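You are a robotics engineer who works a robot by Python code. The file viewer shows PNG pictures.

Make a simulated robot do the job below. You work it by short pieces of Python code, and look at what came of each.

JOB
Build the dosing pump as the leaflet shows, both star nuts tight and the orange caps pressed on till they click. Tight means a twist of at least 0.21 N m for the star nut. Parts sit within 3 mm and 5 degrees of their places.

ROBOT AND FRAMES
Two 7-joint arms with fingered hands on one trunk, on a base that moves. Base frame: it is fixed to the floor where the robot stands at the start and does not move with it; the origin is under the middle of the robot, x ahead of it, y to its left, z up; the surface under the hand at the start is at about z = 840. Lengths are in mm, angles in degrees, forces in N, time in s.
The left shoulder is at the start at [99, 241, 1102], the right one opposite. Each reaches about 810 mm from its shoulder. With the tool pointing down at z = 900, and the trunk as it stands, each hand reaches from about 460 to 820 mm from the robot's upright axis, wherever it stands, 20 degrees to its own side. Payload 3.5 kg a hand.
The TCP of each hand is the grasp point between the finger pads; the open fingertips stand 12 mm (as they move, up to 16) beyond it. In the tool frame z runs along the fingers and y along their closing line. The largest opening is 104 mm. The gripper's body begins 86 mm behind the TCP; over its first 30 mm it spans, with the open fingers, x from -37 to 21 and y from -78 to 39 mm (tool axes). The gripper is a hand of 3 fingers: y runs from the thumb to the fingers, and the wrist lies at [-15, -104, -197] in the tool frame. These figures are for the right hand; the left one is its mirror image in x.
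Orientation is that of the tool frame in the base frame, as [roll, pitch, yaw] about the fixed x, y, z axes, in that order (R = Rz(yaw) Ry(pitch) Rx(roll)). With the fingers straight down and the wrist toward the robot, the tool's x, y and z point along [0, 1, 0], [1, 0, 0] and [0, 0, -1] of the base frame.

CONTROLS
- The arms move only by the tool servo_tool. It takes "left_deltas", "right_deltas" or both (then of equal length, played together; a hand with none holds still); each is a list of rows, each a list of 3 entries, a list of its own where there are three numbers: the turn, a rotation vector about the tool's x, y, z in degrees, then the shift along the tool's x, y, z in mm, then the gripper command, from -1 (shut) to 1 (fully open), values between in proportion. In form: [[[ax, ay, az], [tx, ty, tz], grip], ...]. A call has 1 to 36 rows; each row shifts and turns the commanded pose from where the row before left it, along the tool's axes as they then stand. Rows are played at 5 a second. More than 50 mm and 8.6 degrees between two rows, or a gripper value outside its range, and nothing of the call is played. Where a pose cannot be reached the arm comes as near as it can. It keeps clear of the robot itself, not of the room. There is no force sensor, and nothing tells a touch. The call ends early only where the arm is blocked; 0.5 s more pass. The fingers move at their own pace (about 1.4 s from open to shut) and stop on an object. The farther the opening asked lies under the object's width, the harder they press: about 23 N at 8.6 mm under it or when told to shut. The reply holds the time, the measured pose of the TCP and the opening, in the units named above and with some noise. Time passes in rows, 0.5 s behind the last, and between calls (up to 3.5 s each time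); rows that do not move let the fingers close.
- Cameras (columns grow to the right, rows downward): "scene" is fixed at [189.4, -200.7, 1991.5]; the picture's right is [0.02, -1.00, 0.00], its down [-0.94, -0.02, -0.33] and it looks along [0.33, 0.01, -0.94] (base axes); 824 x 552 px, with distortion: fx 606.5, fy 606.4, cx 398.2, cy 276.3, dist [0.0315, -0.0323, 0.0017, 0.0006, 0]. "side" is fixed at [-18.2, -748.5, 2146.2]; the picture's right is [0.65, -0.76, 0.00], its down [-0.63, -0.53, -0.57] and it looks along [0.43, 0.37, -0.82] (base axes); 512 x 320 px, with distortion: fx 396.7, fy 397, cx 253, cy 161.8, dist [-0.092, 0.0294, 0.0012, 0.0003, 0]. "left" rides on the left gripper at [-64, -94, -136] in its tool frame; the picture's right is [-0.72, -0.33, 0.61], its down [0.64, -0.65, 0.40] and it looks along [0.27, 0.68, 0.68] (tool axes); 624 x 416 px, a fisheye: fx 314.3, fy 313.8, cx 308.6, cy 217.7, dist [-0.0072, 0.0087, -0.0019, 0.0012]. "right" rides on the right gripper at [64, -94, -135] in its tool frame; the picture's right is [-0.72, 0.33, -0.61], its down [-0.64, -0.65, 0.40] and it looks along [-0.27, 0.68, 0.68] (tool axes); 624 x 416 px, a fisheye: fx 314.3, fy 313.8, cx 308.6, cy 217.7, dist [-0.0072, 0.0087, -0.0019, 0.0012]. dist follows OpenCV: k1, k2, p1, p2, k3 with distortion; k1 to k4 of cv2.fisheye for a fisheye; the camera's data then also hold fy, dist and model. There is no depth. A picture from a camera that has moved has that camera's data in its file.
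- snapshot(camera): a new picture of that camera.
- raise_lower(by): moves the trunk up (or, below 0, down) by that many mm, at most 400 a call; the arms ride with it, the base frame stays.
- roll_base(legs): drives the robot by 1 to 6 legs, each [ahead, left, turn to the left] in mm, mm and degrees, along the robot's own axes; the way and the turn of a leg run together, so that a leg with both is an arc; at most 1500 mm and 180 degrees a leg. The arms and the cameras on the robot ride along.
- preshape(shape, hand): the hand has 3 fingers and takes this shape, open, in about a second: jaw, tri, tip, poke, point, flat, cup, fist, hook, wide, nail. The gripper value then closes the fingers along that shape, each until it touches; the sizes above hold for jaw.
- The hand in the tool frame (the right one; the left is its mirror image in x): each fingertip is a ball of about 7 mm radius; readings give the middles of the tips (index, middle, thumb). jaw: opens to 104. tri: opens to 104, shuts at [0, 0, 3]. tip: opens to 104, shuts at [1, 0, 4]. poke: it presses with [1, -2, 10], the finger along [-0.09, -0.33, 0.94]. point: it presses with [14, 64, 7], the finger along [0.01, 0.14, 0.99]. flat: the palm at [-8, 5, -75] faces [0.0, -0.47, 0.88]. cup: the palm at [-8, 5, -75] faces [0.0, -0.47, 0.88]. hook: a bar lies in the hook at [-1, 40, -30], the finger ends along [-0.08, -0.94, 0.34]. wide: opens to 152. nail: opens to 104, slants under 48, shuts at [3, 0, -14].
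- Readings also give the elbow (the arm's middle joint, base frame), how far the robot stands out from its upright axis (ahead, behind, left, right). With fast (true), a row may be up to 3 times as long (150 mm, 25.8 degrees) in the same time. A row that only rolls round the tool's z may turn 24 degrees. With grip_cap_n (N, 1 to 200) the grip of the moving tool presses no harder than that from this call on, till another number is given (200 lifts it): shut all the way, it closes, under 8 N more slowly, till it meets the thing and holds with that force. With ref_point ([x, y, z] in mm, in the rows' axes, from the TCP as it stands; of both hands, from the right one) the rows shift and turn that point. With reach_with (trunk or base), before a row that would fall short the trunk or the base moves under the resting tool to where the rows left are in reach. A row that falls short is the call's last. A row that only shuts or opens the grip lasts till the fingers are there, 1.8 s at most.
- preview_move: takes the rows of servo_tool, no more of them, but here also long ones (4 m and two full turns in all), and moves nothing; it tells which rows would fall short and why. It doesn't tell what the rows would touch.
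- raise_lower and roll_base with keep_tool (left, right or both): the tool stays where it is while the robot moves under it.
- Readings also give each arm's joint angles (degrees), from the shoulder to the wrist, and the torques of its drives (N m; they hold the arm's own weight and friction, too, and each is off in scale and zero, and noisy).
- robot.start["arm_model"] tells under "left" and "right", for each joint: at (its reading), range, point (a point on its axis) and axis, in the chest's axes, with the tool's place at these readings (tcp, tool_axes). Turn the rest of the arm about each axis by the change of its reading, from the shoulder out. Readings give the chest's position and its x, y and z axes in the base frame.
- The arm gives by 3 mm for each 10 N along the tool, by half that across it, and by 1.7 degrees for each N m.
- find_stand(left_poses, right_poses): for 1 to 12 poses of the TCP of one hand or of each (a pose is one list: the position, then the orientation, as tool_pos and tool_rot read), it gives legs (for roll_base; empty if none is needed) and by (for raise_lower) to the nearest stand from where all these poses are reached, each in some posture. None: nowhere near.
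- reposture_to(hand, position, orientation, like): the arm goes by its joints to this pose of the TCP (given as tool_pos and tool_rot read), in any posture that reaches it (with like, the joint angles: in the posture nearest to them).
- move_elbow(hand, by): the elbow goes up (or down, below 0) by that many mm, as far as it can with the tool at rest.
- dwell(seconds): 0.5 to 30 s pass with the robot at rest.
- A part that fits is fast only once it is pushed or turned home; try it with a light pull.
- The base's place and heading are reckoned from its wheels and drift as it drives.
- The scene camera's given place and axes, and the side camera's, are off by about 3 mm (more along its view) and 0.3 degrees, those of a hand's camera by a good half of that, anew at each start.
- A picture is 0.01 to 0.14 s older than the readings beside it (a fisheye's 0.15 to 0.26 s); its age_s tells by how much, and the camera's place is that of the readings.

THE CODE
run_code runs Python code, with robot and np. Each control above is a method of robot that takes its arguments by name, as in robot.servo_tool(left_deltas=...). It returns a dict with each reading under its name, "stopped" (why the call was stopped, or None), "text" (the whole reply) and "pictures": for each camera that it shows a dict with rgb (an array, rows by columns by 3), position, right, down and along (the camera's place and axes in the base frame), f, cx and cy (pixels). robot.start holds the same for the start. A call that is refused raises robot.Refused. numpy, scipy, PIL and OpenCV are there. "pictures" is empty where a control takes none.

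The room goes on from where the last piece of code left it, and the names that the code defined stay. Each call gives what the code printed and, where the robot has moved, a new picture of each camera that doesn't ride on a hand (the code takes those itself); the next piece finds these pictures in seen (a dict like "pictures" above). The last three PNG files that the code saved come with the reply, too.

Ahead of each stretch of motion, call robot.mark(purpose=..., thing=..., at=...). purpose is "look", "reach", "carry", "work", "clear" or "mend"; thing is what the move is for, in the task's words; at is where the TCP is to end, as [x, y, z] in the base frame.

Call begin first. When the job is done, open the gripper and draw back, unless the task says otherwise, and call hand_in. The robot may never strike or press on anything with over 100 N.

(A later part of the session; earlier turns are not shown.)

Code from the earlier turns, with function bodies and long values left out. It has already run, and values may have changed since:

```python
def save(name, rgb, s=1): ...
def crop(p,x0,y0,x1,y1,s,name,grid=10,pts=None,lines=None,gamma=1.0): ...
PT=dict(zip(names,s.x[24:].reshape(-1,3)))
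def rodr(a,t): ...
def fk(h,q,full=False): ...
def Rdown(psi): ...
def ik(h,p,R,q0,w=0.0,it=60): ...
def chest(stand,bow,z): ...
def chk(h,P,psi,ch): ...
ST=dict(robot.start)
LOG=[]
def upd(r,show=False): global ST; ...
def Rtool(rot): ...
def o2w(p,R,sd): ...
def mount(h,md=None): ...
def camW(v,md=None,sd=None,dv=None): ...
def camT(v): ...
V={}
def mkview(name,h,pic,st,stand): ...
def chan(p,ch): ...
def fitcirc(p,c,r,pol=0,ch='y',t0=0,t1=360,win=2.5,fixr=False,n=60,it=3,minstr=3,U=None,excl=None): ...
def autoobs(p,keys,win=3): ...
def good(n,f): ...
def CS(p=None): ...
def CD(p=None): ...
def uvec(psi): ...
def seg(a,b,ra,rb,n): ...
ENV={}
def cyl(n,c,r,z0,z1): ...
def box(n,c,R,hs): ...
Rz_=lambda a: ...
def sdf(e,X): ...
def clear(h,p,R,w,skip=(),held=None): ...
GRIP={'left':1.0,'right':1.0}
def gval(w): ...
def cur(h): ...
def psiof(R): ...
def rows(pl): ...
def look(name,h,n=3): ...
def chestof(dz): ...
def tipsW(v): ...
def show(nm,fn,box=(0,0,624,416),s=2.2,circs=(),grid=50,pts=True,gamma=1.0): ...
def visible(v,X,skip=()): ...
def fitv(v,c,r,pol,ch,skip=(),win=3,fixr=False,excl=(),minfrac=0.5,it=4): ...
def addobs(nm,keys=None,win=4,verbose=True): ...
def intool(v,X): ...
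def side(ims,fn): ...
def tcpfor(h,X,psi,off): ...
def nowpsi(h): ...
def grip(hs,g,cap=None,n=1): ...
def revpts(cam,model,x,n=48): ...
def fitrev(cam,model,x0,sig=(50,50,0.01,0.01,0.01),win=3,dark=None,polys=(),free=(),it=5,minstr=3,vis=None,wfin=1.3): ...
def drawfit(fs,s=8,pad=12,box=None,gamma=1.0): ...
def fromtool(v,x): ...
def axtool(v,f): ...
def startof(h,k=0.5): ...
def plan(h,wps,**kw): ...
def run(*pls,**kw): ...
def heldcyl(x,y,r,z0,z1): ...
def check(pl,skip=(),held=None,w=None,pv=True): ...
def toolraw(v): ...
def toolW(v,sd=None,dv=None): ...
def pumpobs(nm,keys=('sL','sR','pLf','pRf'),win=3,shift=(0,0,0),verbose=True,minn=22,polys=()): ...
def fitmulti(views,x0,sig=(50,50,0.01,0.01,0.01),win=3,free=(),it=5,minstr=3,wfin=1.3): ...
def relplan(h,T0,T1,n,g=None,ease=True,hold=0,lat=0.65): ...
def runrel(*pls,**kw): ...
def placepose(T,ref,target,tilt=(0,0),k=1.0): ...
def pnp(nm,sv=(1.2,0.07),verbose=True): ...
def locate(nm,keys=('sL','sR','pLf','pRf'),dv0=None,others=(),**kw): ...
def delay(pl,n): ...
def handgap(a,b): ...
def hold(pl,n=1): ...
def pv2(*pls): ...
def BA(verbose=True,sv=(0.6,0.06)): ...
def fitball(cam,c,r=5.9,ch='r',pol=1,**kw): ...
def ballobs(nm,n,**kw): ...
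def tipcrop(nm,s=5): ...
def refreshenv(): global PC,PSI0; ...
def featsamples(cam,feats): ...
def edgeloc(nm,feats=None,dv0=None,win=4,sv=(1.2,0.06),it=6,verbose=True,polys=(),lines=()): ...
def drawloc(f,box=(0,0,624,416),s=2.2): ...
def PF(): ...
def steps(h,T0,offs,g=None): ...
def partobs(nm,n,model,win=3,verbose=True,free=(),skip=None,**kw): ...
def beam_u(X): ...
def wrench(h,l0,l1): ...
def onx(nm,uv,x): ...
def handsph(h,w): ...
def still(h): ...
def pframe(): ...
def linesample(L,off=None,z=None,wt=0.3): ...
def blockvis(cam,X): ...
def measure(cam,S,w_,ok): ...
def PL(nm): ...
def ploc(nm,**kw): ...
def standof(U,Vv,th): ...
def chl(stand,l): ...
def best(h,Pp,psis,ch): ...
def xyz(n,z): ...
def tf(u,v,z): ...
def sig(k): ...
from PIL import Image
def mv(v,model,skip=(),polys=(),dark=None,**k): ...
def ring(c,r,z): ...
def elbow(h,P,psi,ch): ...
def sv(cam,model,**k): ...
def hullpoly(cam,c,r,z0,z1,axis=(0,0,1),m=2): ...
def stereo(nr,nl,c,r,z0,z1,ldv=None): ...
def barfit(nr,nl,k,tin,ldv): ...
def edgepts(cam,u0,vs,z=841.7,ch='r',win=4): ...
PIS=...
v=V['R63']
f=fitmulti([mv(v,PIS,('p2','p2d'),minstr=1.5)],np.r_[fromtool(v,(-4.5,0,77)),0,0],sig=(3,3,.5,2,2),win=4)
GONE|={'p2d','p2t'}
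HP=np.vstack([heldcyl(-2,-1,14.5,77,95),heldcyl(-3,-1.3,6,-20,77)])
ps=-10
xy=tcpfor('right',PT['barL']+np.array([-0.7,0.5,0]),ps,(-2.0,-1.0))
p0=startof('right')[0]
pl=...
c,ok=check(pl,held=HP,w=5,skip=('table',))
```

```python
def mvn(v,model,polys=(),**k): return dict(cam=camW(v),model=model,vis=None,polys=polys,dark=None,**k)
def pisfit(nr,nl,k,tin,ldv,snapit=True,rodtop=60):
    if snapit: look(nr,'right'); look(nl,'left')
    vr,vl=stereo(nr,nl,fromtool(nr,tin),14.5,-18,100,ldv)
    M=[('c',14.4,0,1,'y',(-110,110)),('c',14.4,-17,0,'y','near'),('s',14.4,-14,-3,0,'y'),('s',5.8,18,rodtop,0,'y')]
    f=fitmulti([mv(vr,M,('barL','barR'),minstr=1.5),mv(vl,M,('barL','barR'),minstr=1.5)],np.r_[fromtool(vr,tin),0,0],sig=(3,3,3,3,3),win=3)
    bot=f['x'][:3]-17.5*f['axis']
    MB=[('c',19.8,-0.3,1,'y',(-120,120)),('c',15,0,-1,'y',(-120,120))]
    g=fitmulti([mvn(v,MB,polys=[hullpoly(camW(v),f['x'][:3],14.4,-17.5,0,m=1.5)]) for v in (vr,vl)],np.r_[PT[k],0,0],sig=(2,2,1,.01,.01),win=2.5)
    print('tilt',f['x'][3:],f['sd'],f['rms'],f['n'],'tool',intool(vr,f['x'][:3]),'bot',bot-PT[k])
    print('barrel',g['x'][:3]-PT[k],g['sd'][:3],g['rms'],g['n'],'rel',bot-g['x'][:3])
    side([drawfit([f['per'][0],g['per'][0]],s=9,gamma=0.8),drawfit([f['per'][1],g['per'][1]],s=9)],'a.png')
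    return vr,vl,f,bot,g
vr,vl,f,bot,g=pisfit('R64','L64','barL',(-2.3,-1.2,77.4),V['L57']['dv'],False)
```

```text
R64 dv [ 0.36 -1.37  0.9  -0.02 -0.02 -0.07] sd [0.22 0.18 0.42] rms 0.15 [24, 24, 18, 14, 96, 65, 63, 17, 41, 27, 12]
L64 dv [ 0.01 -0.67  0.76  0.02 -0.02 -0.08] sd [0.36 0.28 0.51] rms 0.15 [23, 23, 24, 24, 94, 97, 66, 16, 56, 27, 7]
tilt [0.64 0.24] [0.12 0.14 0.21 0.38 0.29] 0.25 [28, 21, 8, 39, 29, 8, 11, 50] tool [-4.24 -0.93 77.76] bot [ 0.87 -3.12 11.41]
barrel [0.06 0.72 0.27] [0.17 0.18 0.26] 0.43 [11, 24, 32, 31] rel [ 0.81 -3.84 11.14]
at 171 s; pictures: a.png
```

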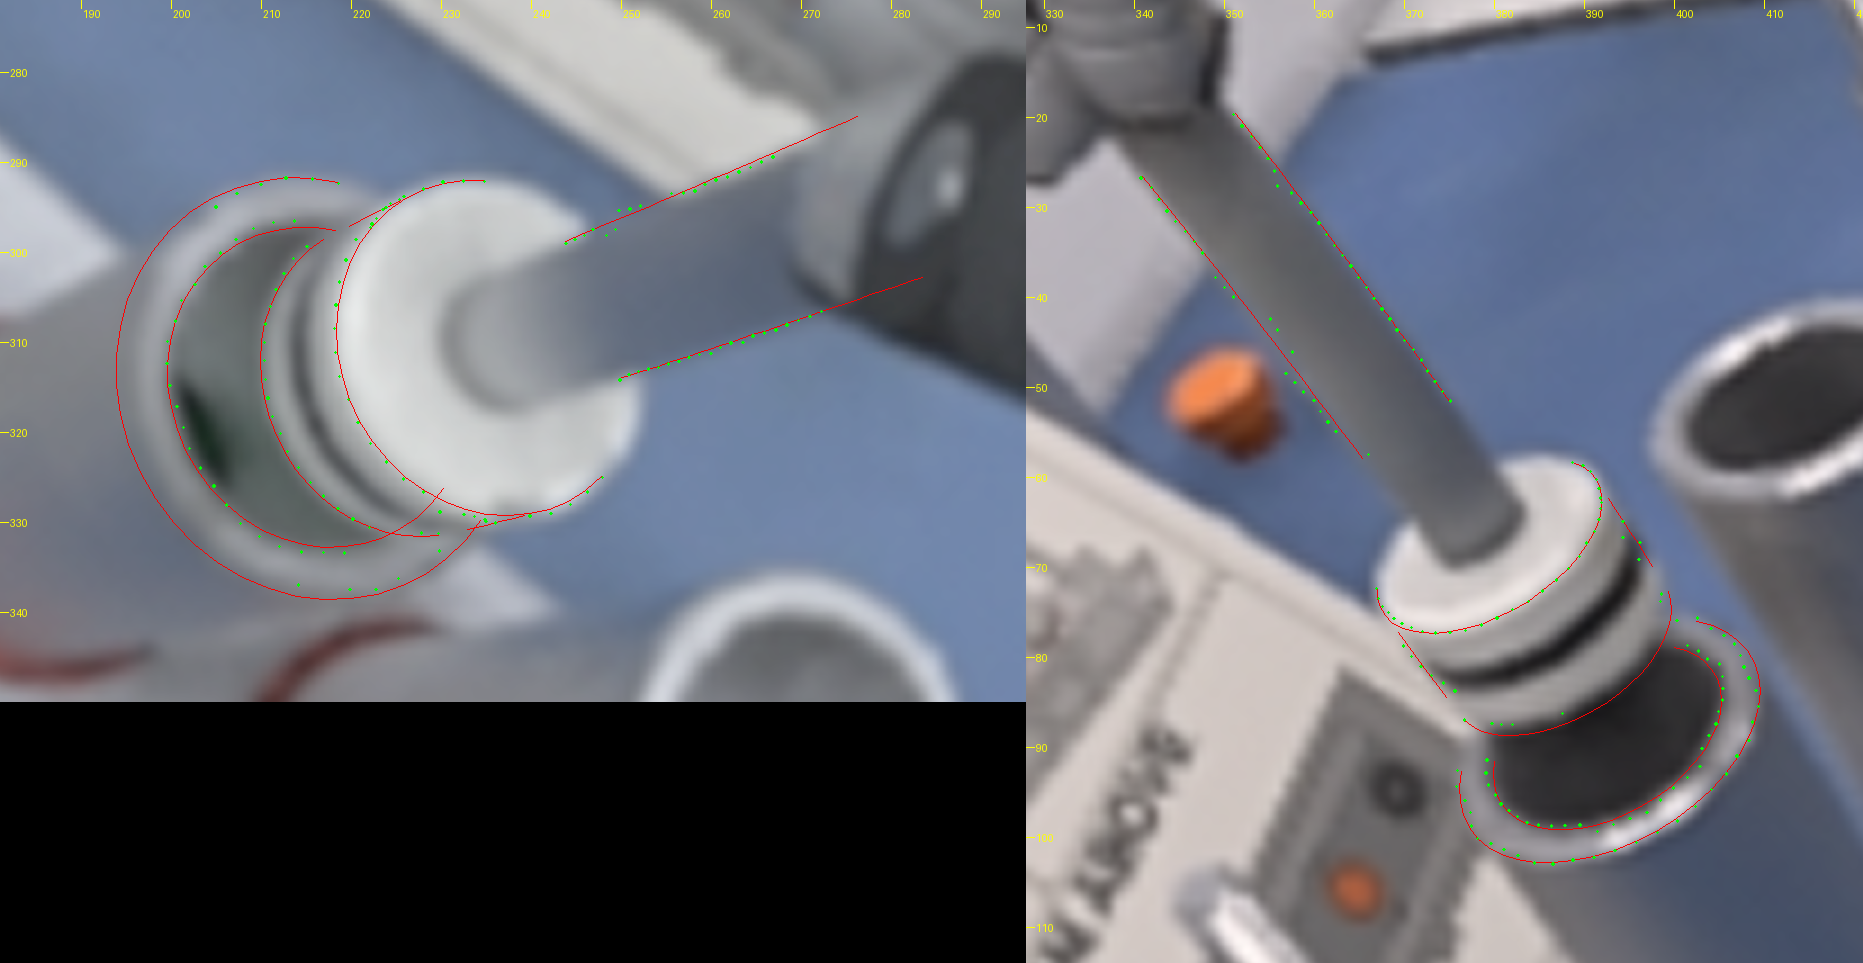

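```python
T0=toolW(vr); T1=(T0[0]+np.array([-0.8,3.5,-8.5]),T0[1])
r=runrel(relplan('right',T0,T1,3,hold=2,lat=0.8)); print(ST['right_fingertips'])
vr,vl,f,bot,g=pisfit('R65','L65','barL',(-4.2,-0.9,77.7),V['L64']['dv'])
```

```text
right at [ 643.4  -172.27 1088.4 ] moved [-1.6  3.7 -7.7] asked [-0.8  3.5 -8.5] rot [179.9, 0.0, 80.1] w 1.0 t 172.1
[[6.1, 2.5, 4.2], [-11.9, 9.2, 3.5], [-0.8, -8.9, 2.5]]
R65 dv [ 0.07 -0.91 -0.33 -0.   -0.03 -0.07] sd [0.21 0.17 0.36] rms 0.15 [24, 24, 24, 24, 91, 76, 63, 16, 41, 27, 12]
L65 dv [ 0.1  -0.52  0.57  0.02 -0.03 -0.08] sd [0.36 0.28 0.51] rms 0.15 [22, 24, 24, 23, 95, 99, 66, 16, 56, 27, 7]
tilt [-0.92 -0.08] [0.11 0.13 0.26 0.36 0.32] 0.32 [26, 15, 12, 41, 26, 23, 11, 51] tool [-5.31 -1.73 77.01] bot [-1.56 -0.34  3.34]
barrel [ 1.53 -1.6  -2.14] [0.15 0.17 0.23] 0.25 [24, 0, 28, 16] rel [-3.09  1.26  5.47]
at 172 s; pictures: scene, side, a.png
```

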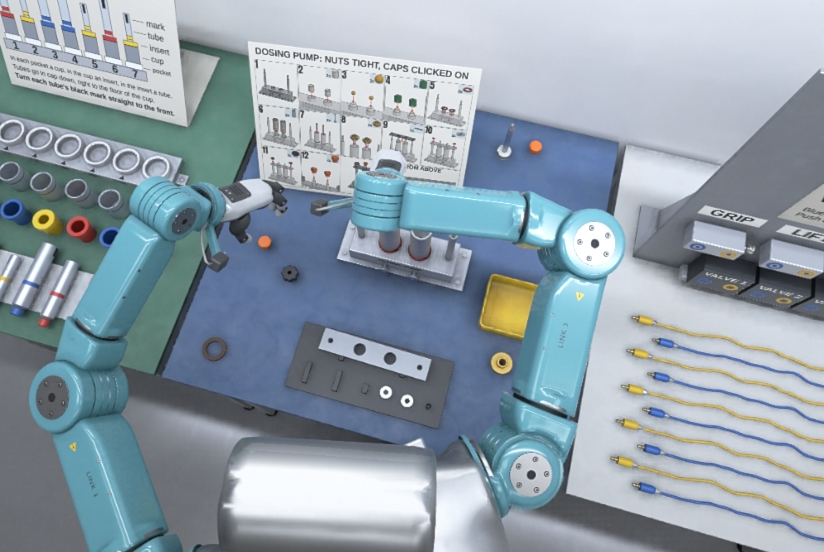

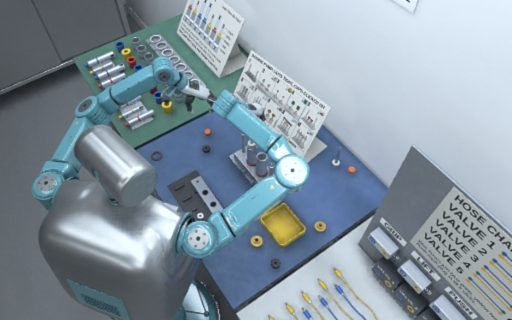

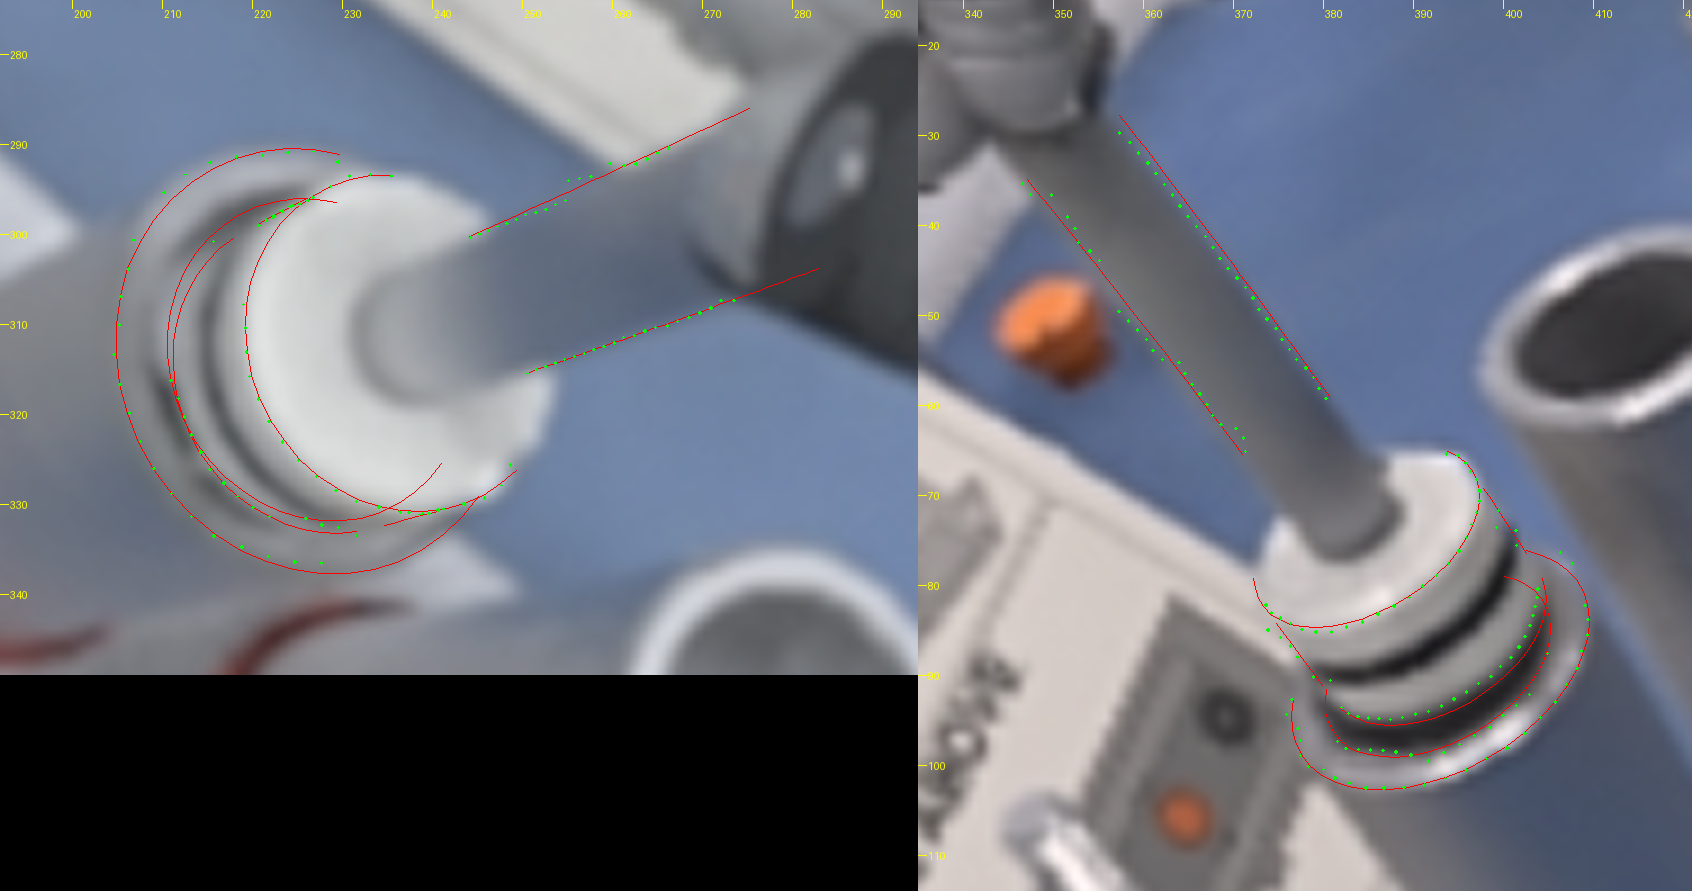

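```python
ploc('L60',dv0=V['L57']['dv']); ploc('R60')
MB=[('c',19.8,-0.3,1,'y','all'),('c',15.3,0,-1,'y','all')]
cs=CS(seen['scene'])
g=fitmulti([mvn(V['L60'],MB),mv(V['R58'],MB,('barL','barR')),mv(V['R57'],MB,('barL','barR')),mv(V['R60'],MB,('barL','barR'))],np.r_[PT['barL'],0,0],sig=(2,2,1,.01,.01),win=2.5,free=((0,'r'),(1,'r'))); print('barL',g['x'][:3]-PT['barL'],g['ex'],g['rms'],g['n']); gL=g['x'][:3].copy()
g=fitmulti([mvn(V['L64'],MB),mvn(V['L65'],MB),mvn(V['R64'],MB),mvn(V['R65'],MB)],np.r_[PT['barR'],0,0],sig=(2,2,1,.01,.01),win=2.5,free=((0,'r'),(1,'r'))); print('barR',g['x'][:3]-PT['barR'],g['ex'],g['rms'],g['n']); gR=g['x'][:3].copy()
M=[('c',14.4,0,1,'y',(-110,110)),('c',14.2,-16,1,'y','near'),('s',14.4,-14,-3,0,'y'),('s',5.8,18,60,0,'y')]
for a,b in (('R64','L64'),('R65','L65')):
    f=fitmulti([mv(V[a],M,('barL','barR'),minstr=1.5),mv(V[b],M,('barL','barR'),minstr=1.5)],np.r_[fromtool(a,(-4.7,-1.2,77.5)),0,0],sig=(3,3,3,3,3),win=3,free=((0,'r'),(1,'z'),(3,'r')))
    bot=f['x'][:3]-16.5*f['axis']; print(f['x'][3:],f['ex'],f['rms'],intool(a,f['x'][:3]),intool(a,f['x'][:3]+73*f['axis']),'rel',bot-gL)
```

```text
L60 dv [-0.19 -0.28  1.25 -0.   -0.   -0.08] sd [0.37 0.3  0.54] rms 0.15 [24, 24, 24, 20, 92, 24, 66, 16, 56, 27, 7]
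R60 dv [ 0.32 -0.3  -0.46  0.03 -0.03 -0.08] sd [0.18 0.1  0.37] rms 0.15 [24, 24, 0, 0, 81, 0, 66, 19, 56, 27, 15]
barL [0.1  0.06 1.09] [-1.    0.64] 0.2 [33, 30, 38, 43, 41, 44, 40, 45]
barR [ 0.01 -0.36  0.35] [-0.62  0.23] 0.3 [48, 46, 48, 47, 48, 48, 48, 48]
[2.81 2.01] [0.19 1.04 0.06] 0.15 [-4.08 -1.13 78.01] [-7.12  2.12  5.15] rel [ 0.1  -2.37 11.09]
[2.42 2.99] [0.16 1.17 0.01] 0.16 [-5.36 -1.63 78.18] [-7.74  2.86  5.36] rel [-2.45  0.51  2.11]
at 172 s; pictures: none, as the robot has not moved
```

```python
PT['barL']=np.r_[gL[:2],991.5]; PT['barR']=np.r_[gR[:2],991.5]
T0=toolW(vr); dx,dy=2.0,-0.1; l0=len(LOG)-1
r=runrel(steps('right',T0,[(dx*0.6,dy,0),(dx,dy,0),(dx,dy,-1),(dx,dy,-3),(dx,dy,-6),(dx,dy,-10),(dx,dy,-10),(dx,dy,-10)]))
print(wrench('right',LOG[l0],LOG[-1]),ST['right_fingertips'])
look('R66','right'); look('L66','left')
side([crop(V['R66']['pic'],185,250,335,350,6,None,gamma=0.8),crop(V['L66']['pic'],325,0,435,110,6,None)],'a.png')
```

```text
right at [ 645.1  -171.87 1077.4 ] moved [  1.7   0.4 -11. ] asked [  2.   -0.1 -10. ] rot [179.9, 0.0, 80.1] w 1.0 t 173.8
(array([-0.07,  0.39, -0.34]), array([ 0.14,  0.01, -0.1 ,  0.19, -0.01,  0.  ,  0.  ])) [[6.1, 2.5, 4.2], [-11.9, 9.2, 3.5], [-0.8, -8.9, 2.5]]
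at 174 s; pictures: scene, side, a.png
```

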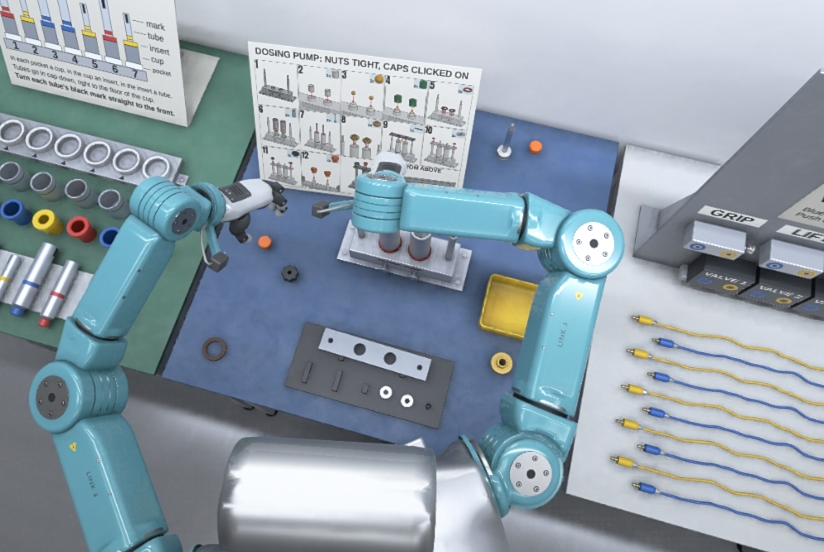

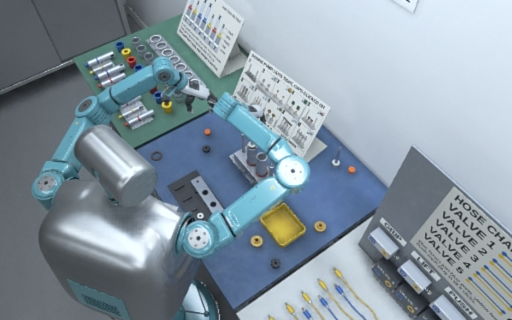

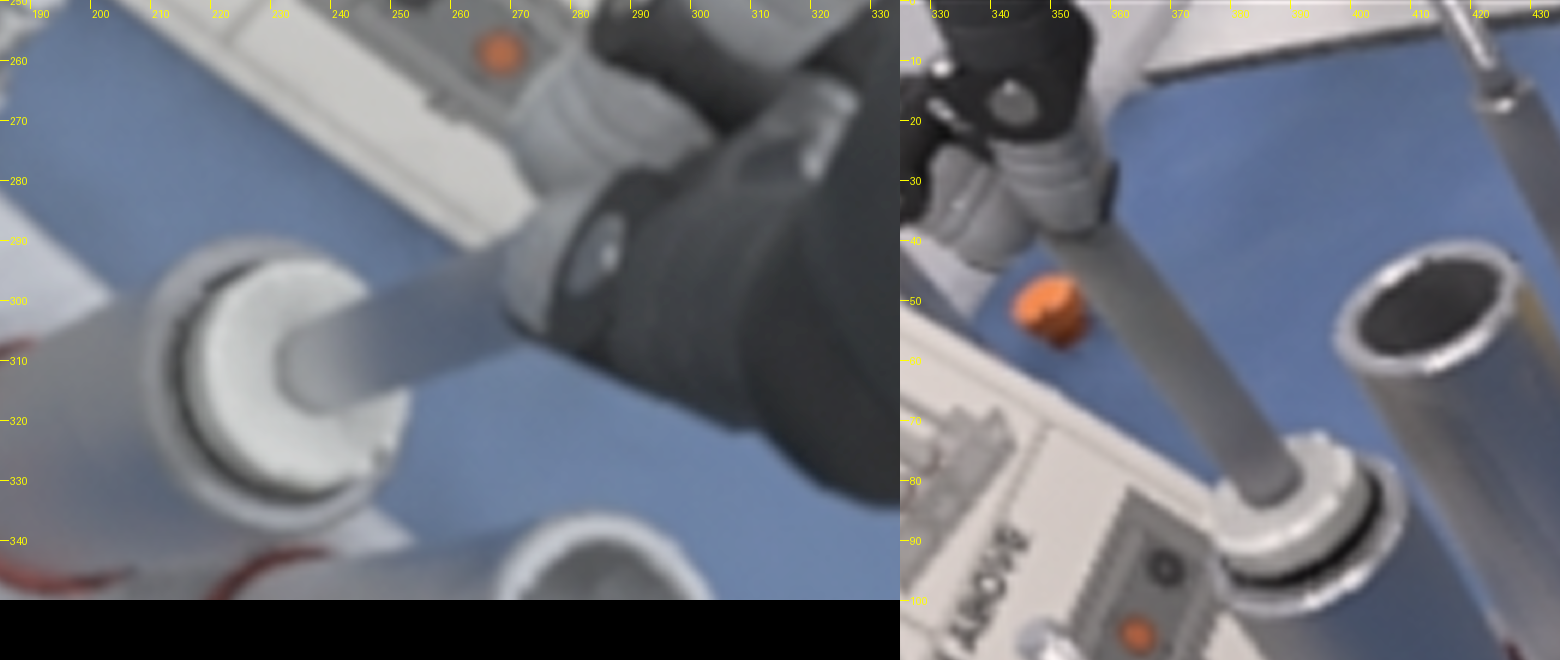

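```python
T0=cur('right'); l0=len(LOG)-1
r=runrel(steps('right',T0,[(0,0,z) for z in (-3,-8,-15,-24,-33,-42,-48,-52,-54,-54,-54)]))
print(wrench('right',LOG[l0],LOG[-1]),ST['right_fingertips'])
look('R67','right'); look('L67','left')
side([crop(V['R67']['pic'],185,230,355,350,5,None,gamma=0.8),crop(V['L67']['pic'],325,10,455,160,5,None)],'a.png')
```

```text
right at [ 645.9  -173.67 1025.4 ] moved [  0.8  -1.8 -52. ] asked [  0.   0. -54.] rot [179.9, 0.0, 80.1] w 1.0 t 176.1
(array([ 0.3 ,  0.17, -0.09]), array([-0.43, -0.33,  0.19, -0.12, -0.  , -0.01, -0.  ])) [[6.1, 2.5, 4.2], [-11.9, 9.2, 3.5], [-0.8, -8.9, 2.5]]
at 176 s; pictures: scene, side, a.png
```

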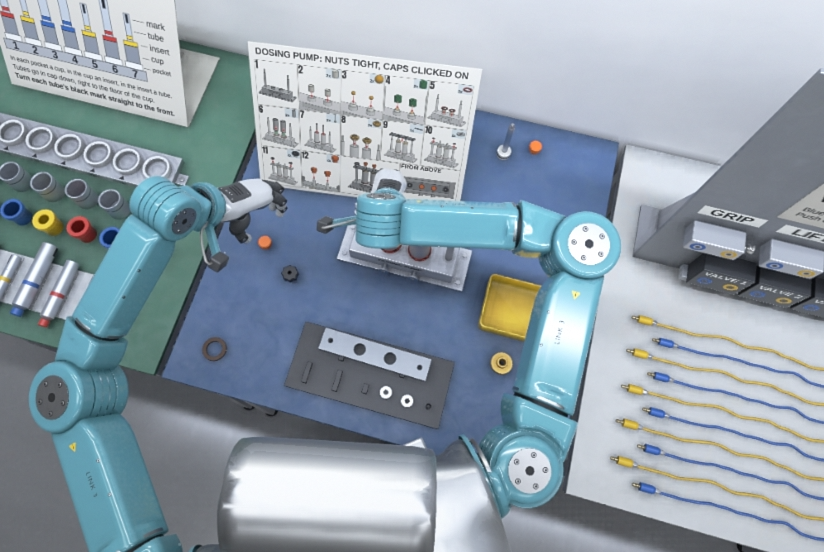

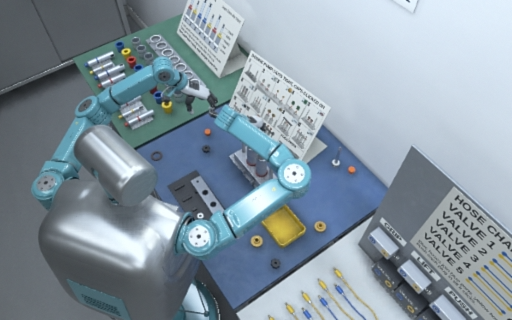

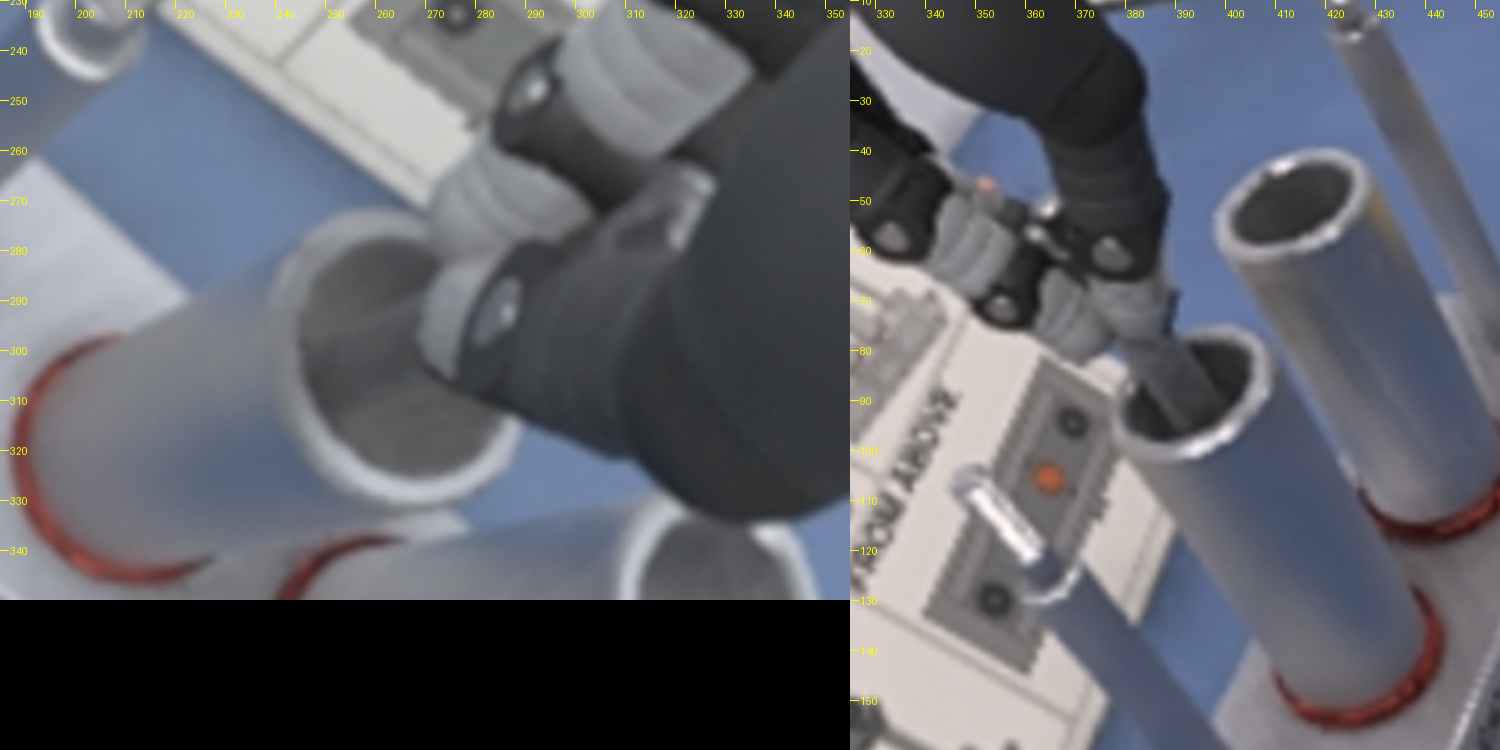

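```python
T0=cur('right'); l0=len(LOG)-1
r=runrel(steps('right',T0,[(-0.5,0.8,-2),(-0.5,0.8,-3.5)]))
print(wrench('right',LOG[l0],LOG[-1]))
robot.mark(purpose="clear",thing="piston",at=[645,-174,1070])
r=grip(['right'],gval(32),n=1)
look('R68','right'); look('L68','left')
side([crop(V['R68']['pic'],185,230,355,350,5,None,gamma=0.8),crop(V['L68']['pic'],325,10,455,160,5,None)],'a.png')
```

```text
right at [ 644.6  -173.17 1021.8 ] moved [-1.3  0.5 -3.6] asked [-0.5  0.8 -3.5] rot [179.9, 0.0, 80.1] w 1.0 t 176.7
(array([-0.97, -0.13,  1.94]), array([ 0.27,  0.05, -0.01, -0.36,  0.01,  0.04, -0.09]))
right w 31.6 [[6.3, 23.7, 4.4], [-10.4, 23.9, 3.7], [-0.4, -23.7, 3.1]] [ 644.4  -173.27 1021.6 ] [179.9, 0.0, 80.1] t 178.1
at 178 s; pictures: scene, side, a.png
```

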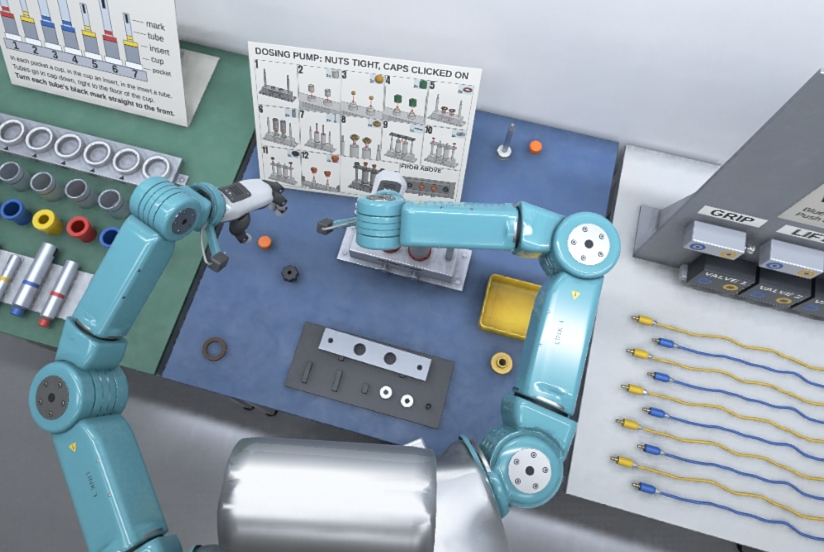

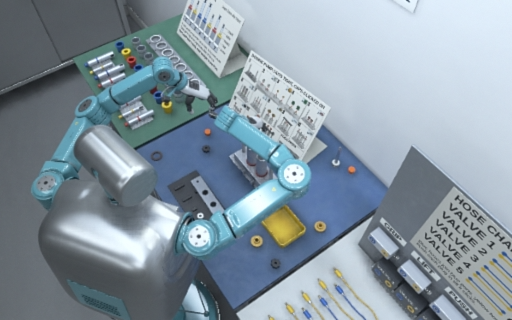

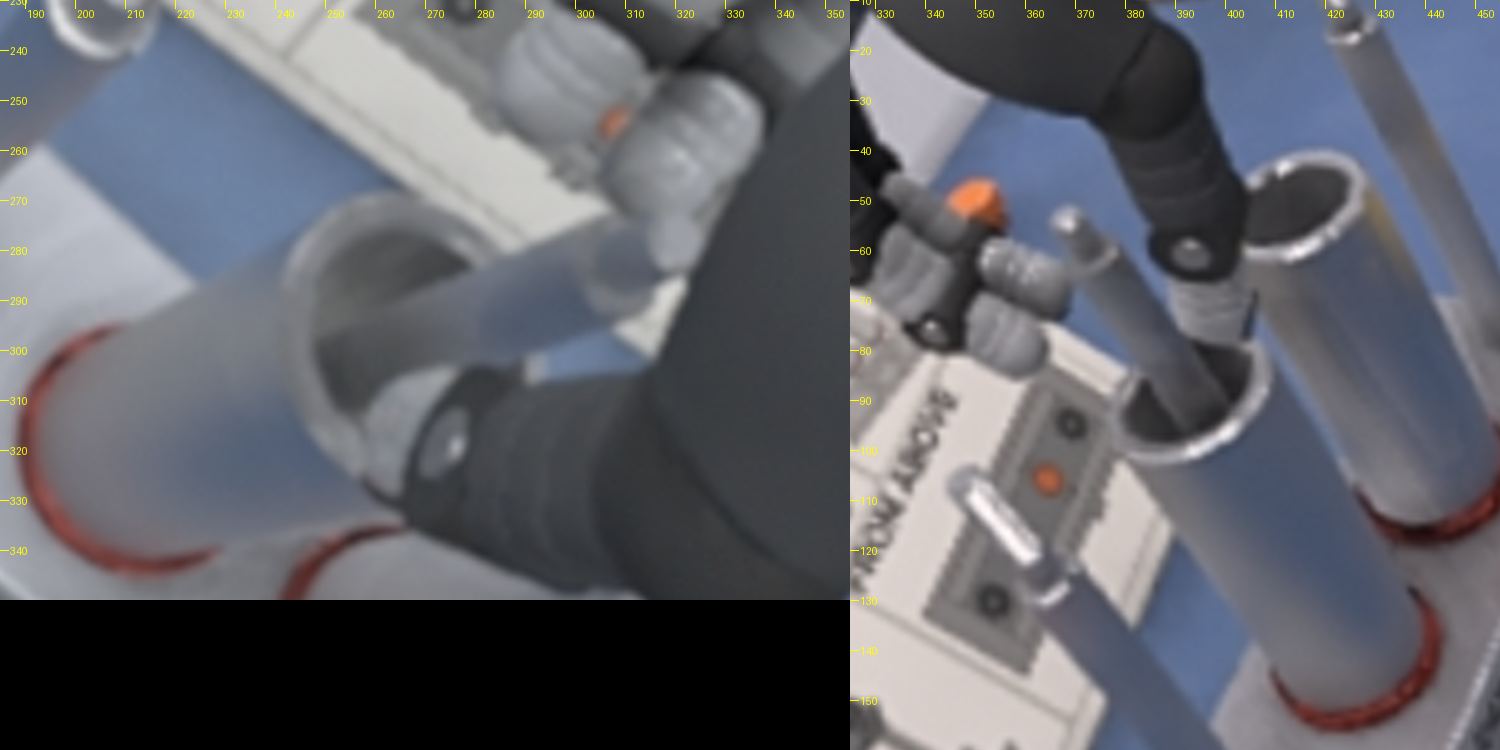

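```python
cyl('rodL',PT['barL'],5.8,991,1044)
p0=cur('right')[0]
pl=plan('right',[(p0[0],p0[1],1050,-10),(660,-215,1075,-8),(730,-360,1065,-4),(800,-425,1035,-2)])
c,ok=check(pl)
if c>6 and ok:
    robot.mark(purpose="reach",thing="second piston",at=[874,-416,936])
    r=run(pl)
    r=upd(robot.preshape(shape='tri',hand='right')); GRIP['right']=1.0
    print(ST['right_width'],ST['right_fingertips'],cur('right')[0],ST['time'])
    look('R69','right'); v=V['R69']; v['dv']=np.array([0.5,-0.4,0,0,0,-0.08])
    f=fitmulti([mv(v,PIS,('p1','p1d','leafback'),minstr=1.5)],np.r_[PT['p1d'],0,0],sig=(3,3,.5,.01,.01),win=4); print(f['x'],f['rms'],f['n'])
    save('a.png',v['pic']['rgb'],2)
```

```text
right 13 rows; clearance [(8.3, 'rodL', 2.3, 20), (19.5, 'barL', 0.0, 10), (38.8, 'pLst', 0.0, 0), (52.4, 'pRst', 6.0, 20)] every row is in reach
right at [ 799.66 -424.51 1033.8 ] err [-0.34  0.49 -1.2 ] rot [-179.7, 0.0, 87.8] w 32.7 t 181.1
96.7 [[9.1, 56.7, 2.9], [-8.9, 57.8, 4.0], [0.4, -58.1, 2.2]] [ 799.66 -424.21 1033.7 ] 182.0
[ 874.86 -415.37  859.44   -0.     -0.  ] 0.2 [40, 17, 80, 8, 20]
at 182 s; pictures: scene, side, a.png
```

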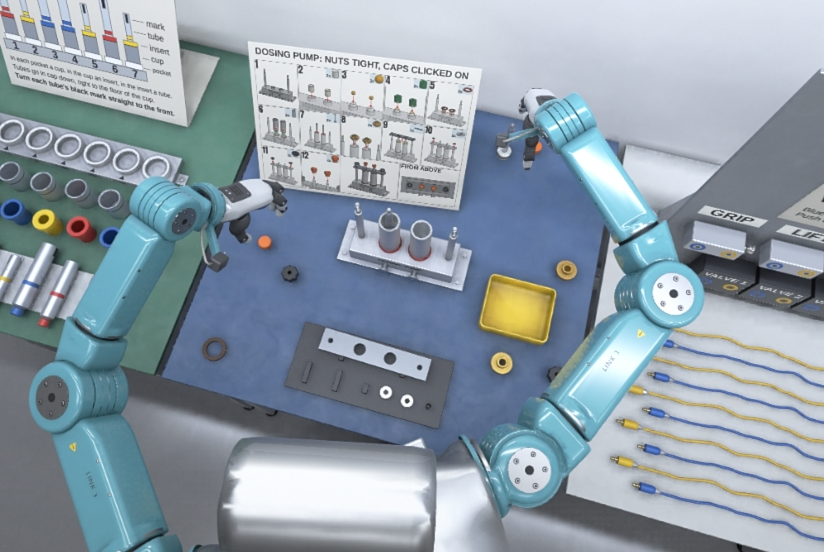

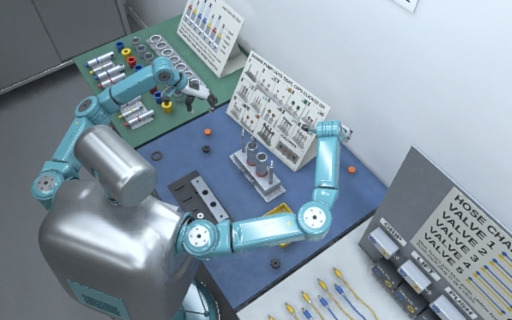

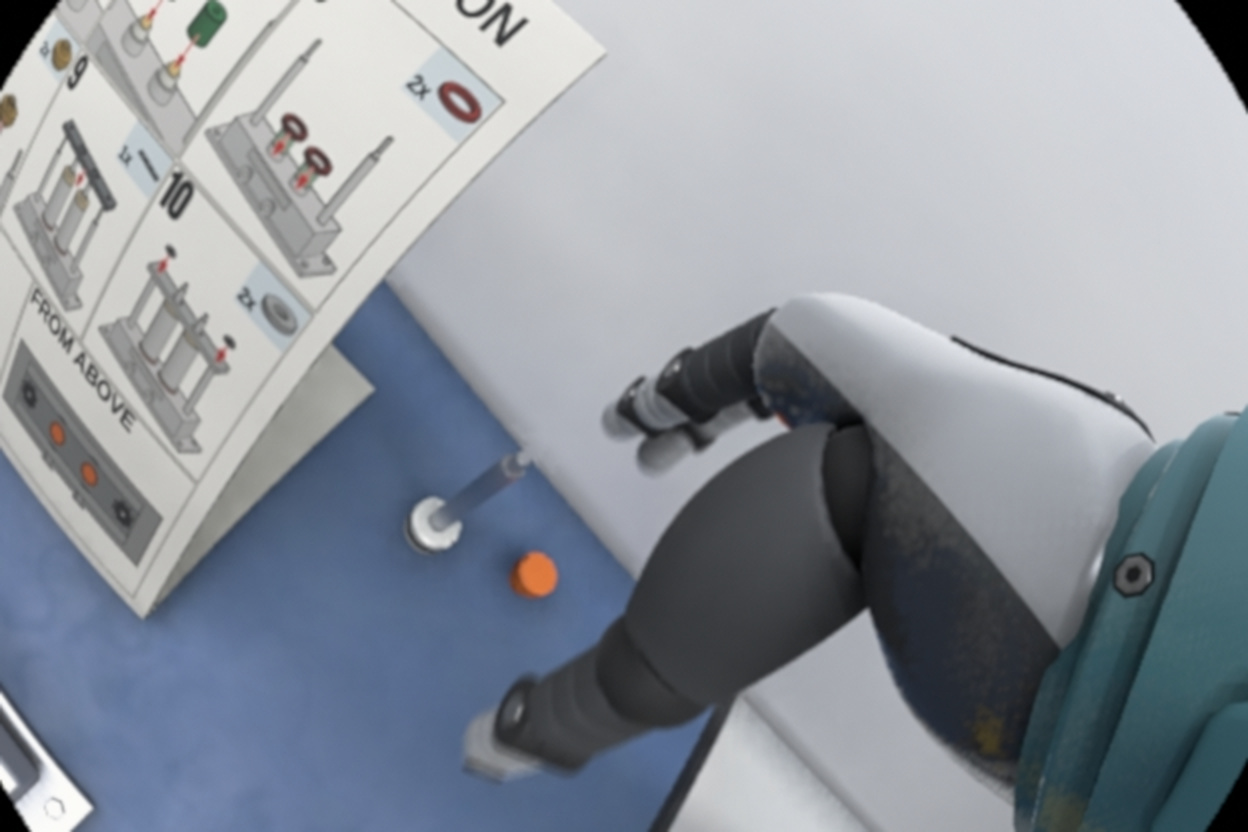

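```python
ps=-2; xy=tcpfor('right',np.array([874.6,-415.8,0])-np.array([0.6,-0.3,0]),ps,(0,0))
pl=plan('right',[(xy[0]-12,xy[1]-1,995,ps),(xy[0],xy[1],972,ps),(xy[0],xy[1],936,ps)],slow=(25,14),g=gval(32),gspan=(0.0,0.6))
c,ok=check(pl)
if c>6 and ok:
    r=run(hold(pl,1)); print(ST['right_fingertips'])
    look('R70','right'); v=V['R70']
    f=fitmulti([mv(v,PIS,('p1','p1d','leafback'),minstr=1.5)],np.r_[PT['p1d'],0,0],sig=(3,3,.5,.01,.01),win=4)
    print(f['x'],f['sd'],f['rms'],f['n'],intool(v,f['x'][:3]+[0,0,73]))
    side([drawfit(f['per'][0],s=7,gamma=0.8),Image.fromarray(v['pic']['rgb']).resize((936,624))],'b.png')
```

```text
right 8 rows; clearance [(10.2, 'p1', 5.3, 0), (35.3, 'wall', 4.3, 15), (56.6, 'leaflet', 8.0, 37)] every row is in reach
right at [ 873.05 -414.34  934.8 ] err [-0.95  1.16 -1.2 ] rot [-179.9, -0.1, 87.8] w 31.6 t 186.4
[[9.3, 23.1, 3.3], [-9.1, 21.9, 4.3], [-0.6, -22.3, 3.0]]
[ 874.45 -413.72  859.5    -0.     -0.  ] [0.14 0.1  0.22 0.01 0.01] 0.2 [40, 23, 71, 5, 16] [0.25 1.19 3.44]
at 186 s; pictures: scene, side, b.png
```

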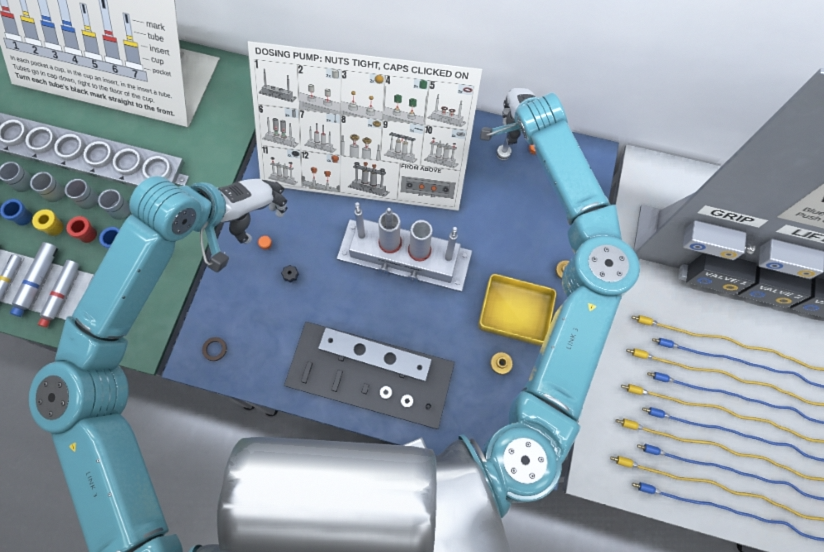

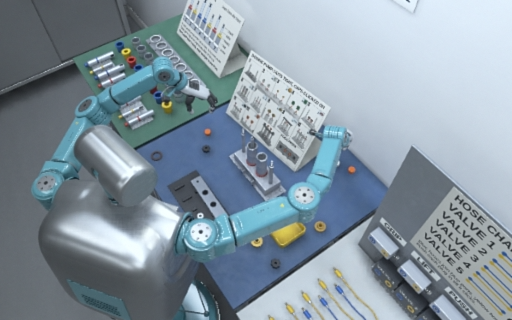

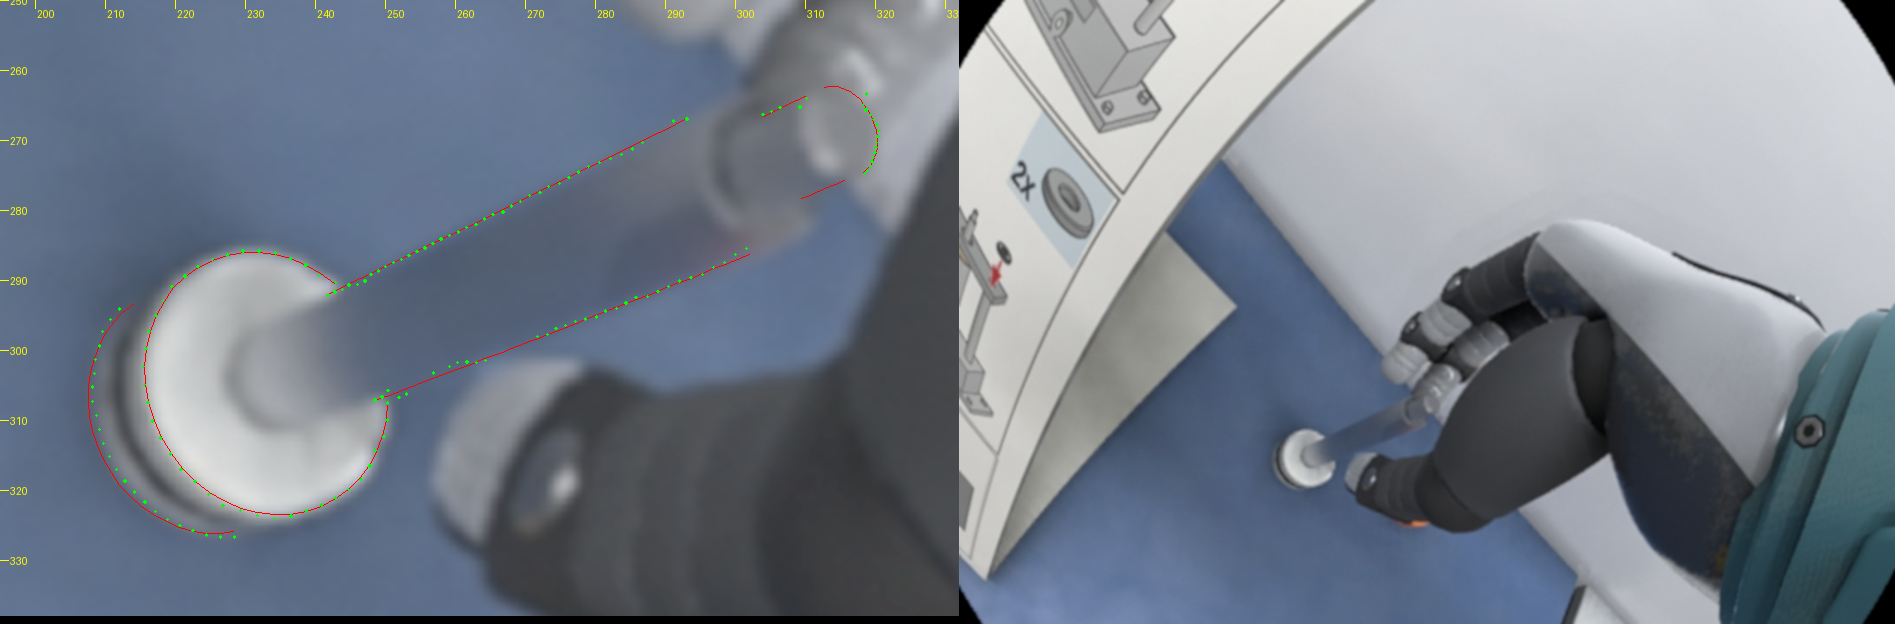

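```python
r=grip(['right'],-1,cap=7,n=5)
look('R71','right'); v=V['R71']
f=fitmulti([mv(v,PIS,('p1','p1d','leafback'),minstr=1.5)],np.r_[874.4,-413.7,859.5,0,0],sig=(3,3,.5,2,2),win=4)
print(f['x'],f['sd'],f['rms'],f['n'],intool(v,f['x'][:3]+73*f['axis']),intool(v,f['x'][:3]-17.5*f['axis']))
side([drawfit(f['per'][0],s=8,gamma=0.8,box=(195,230,340,345))],'b.png')
```

```text
right w 4.6 [[9.3, 5.9, 3.6], [-9.5, 8.0, 4.8], [-0.6, -12.2, 2.6]] [ 873.05 -414.34  934.8 ] [-180.0, -0.1, 87.8] t 188.5
[ 872.93 -414.46  859.92   -0.05   -0.43] [0.17 0.13 0.37 0.08 0.13] 0.18 [40, 21, 46, 4, 17] [-0.5  -0.85  3.03] [-0.77 -0.16 93.53]
at 189 s; pictures: scene, side, b.png
```

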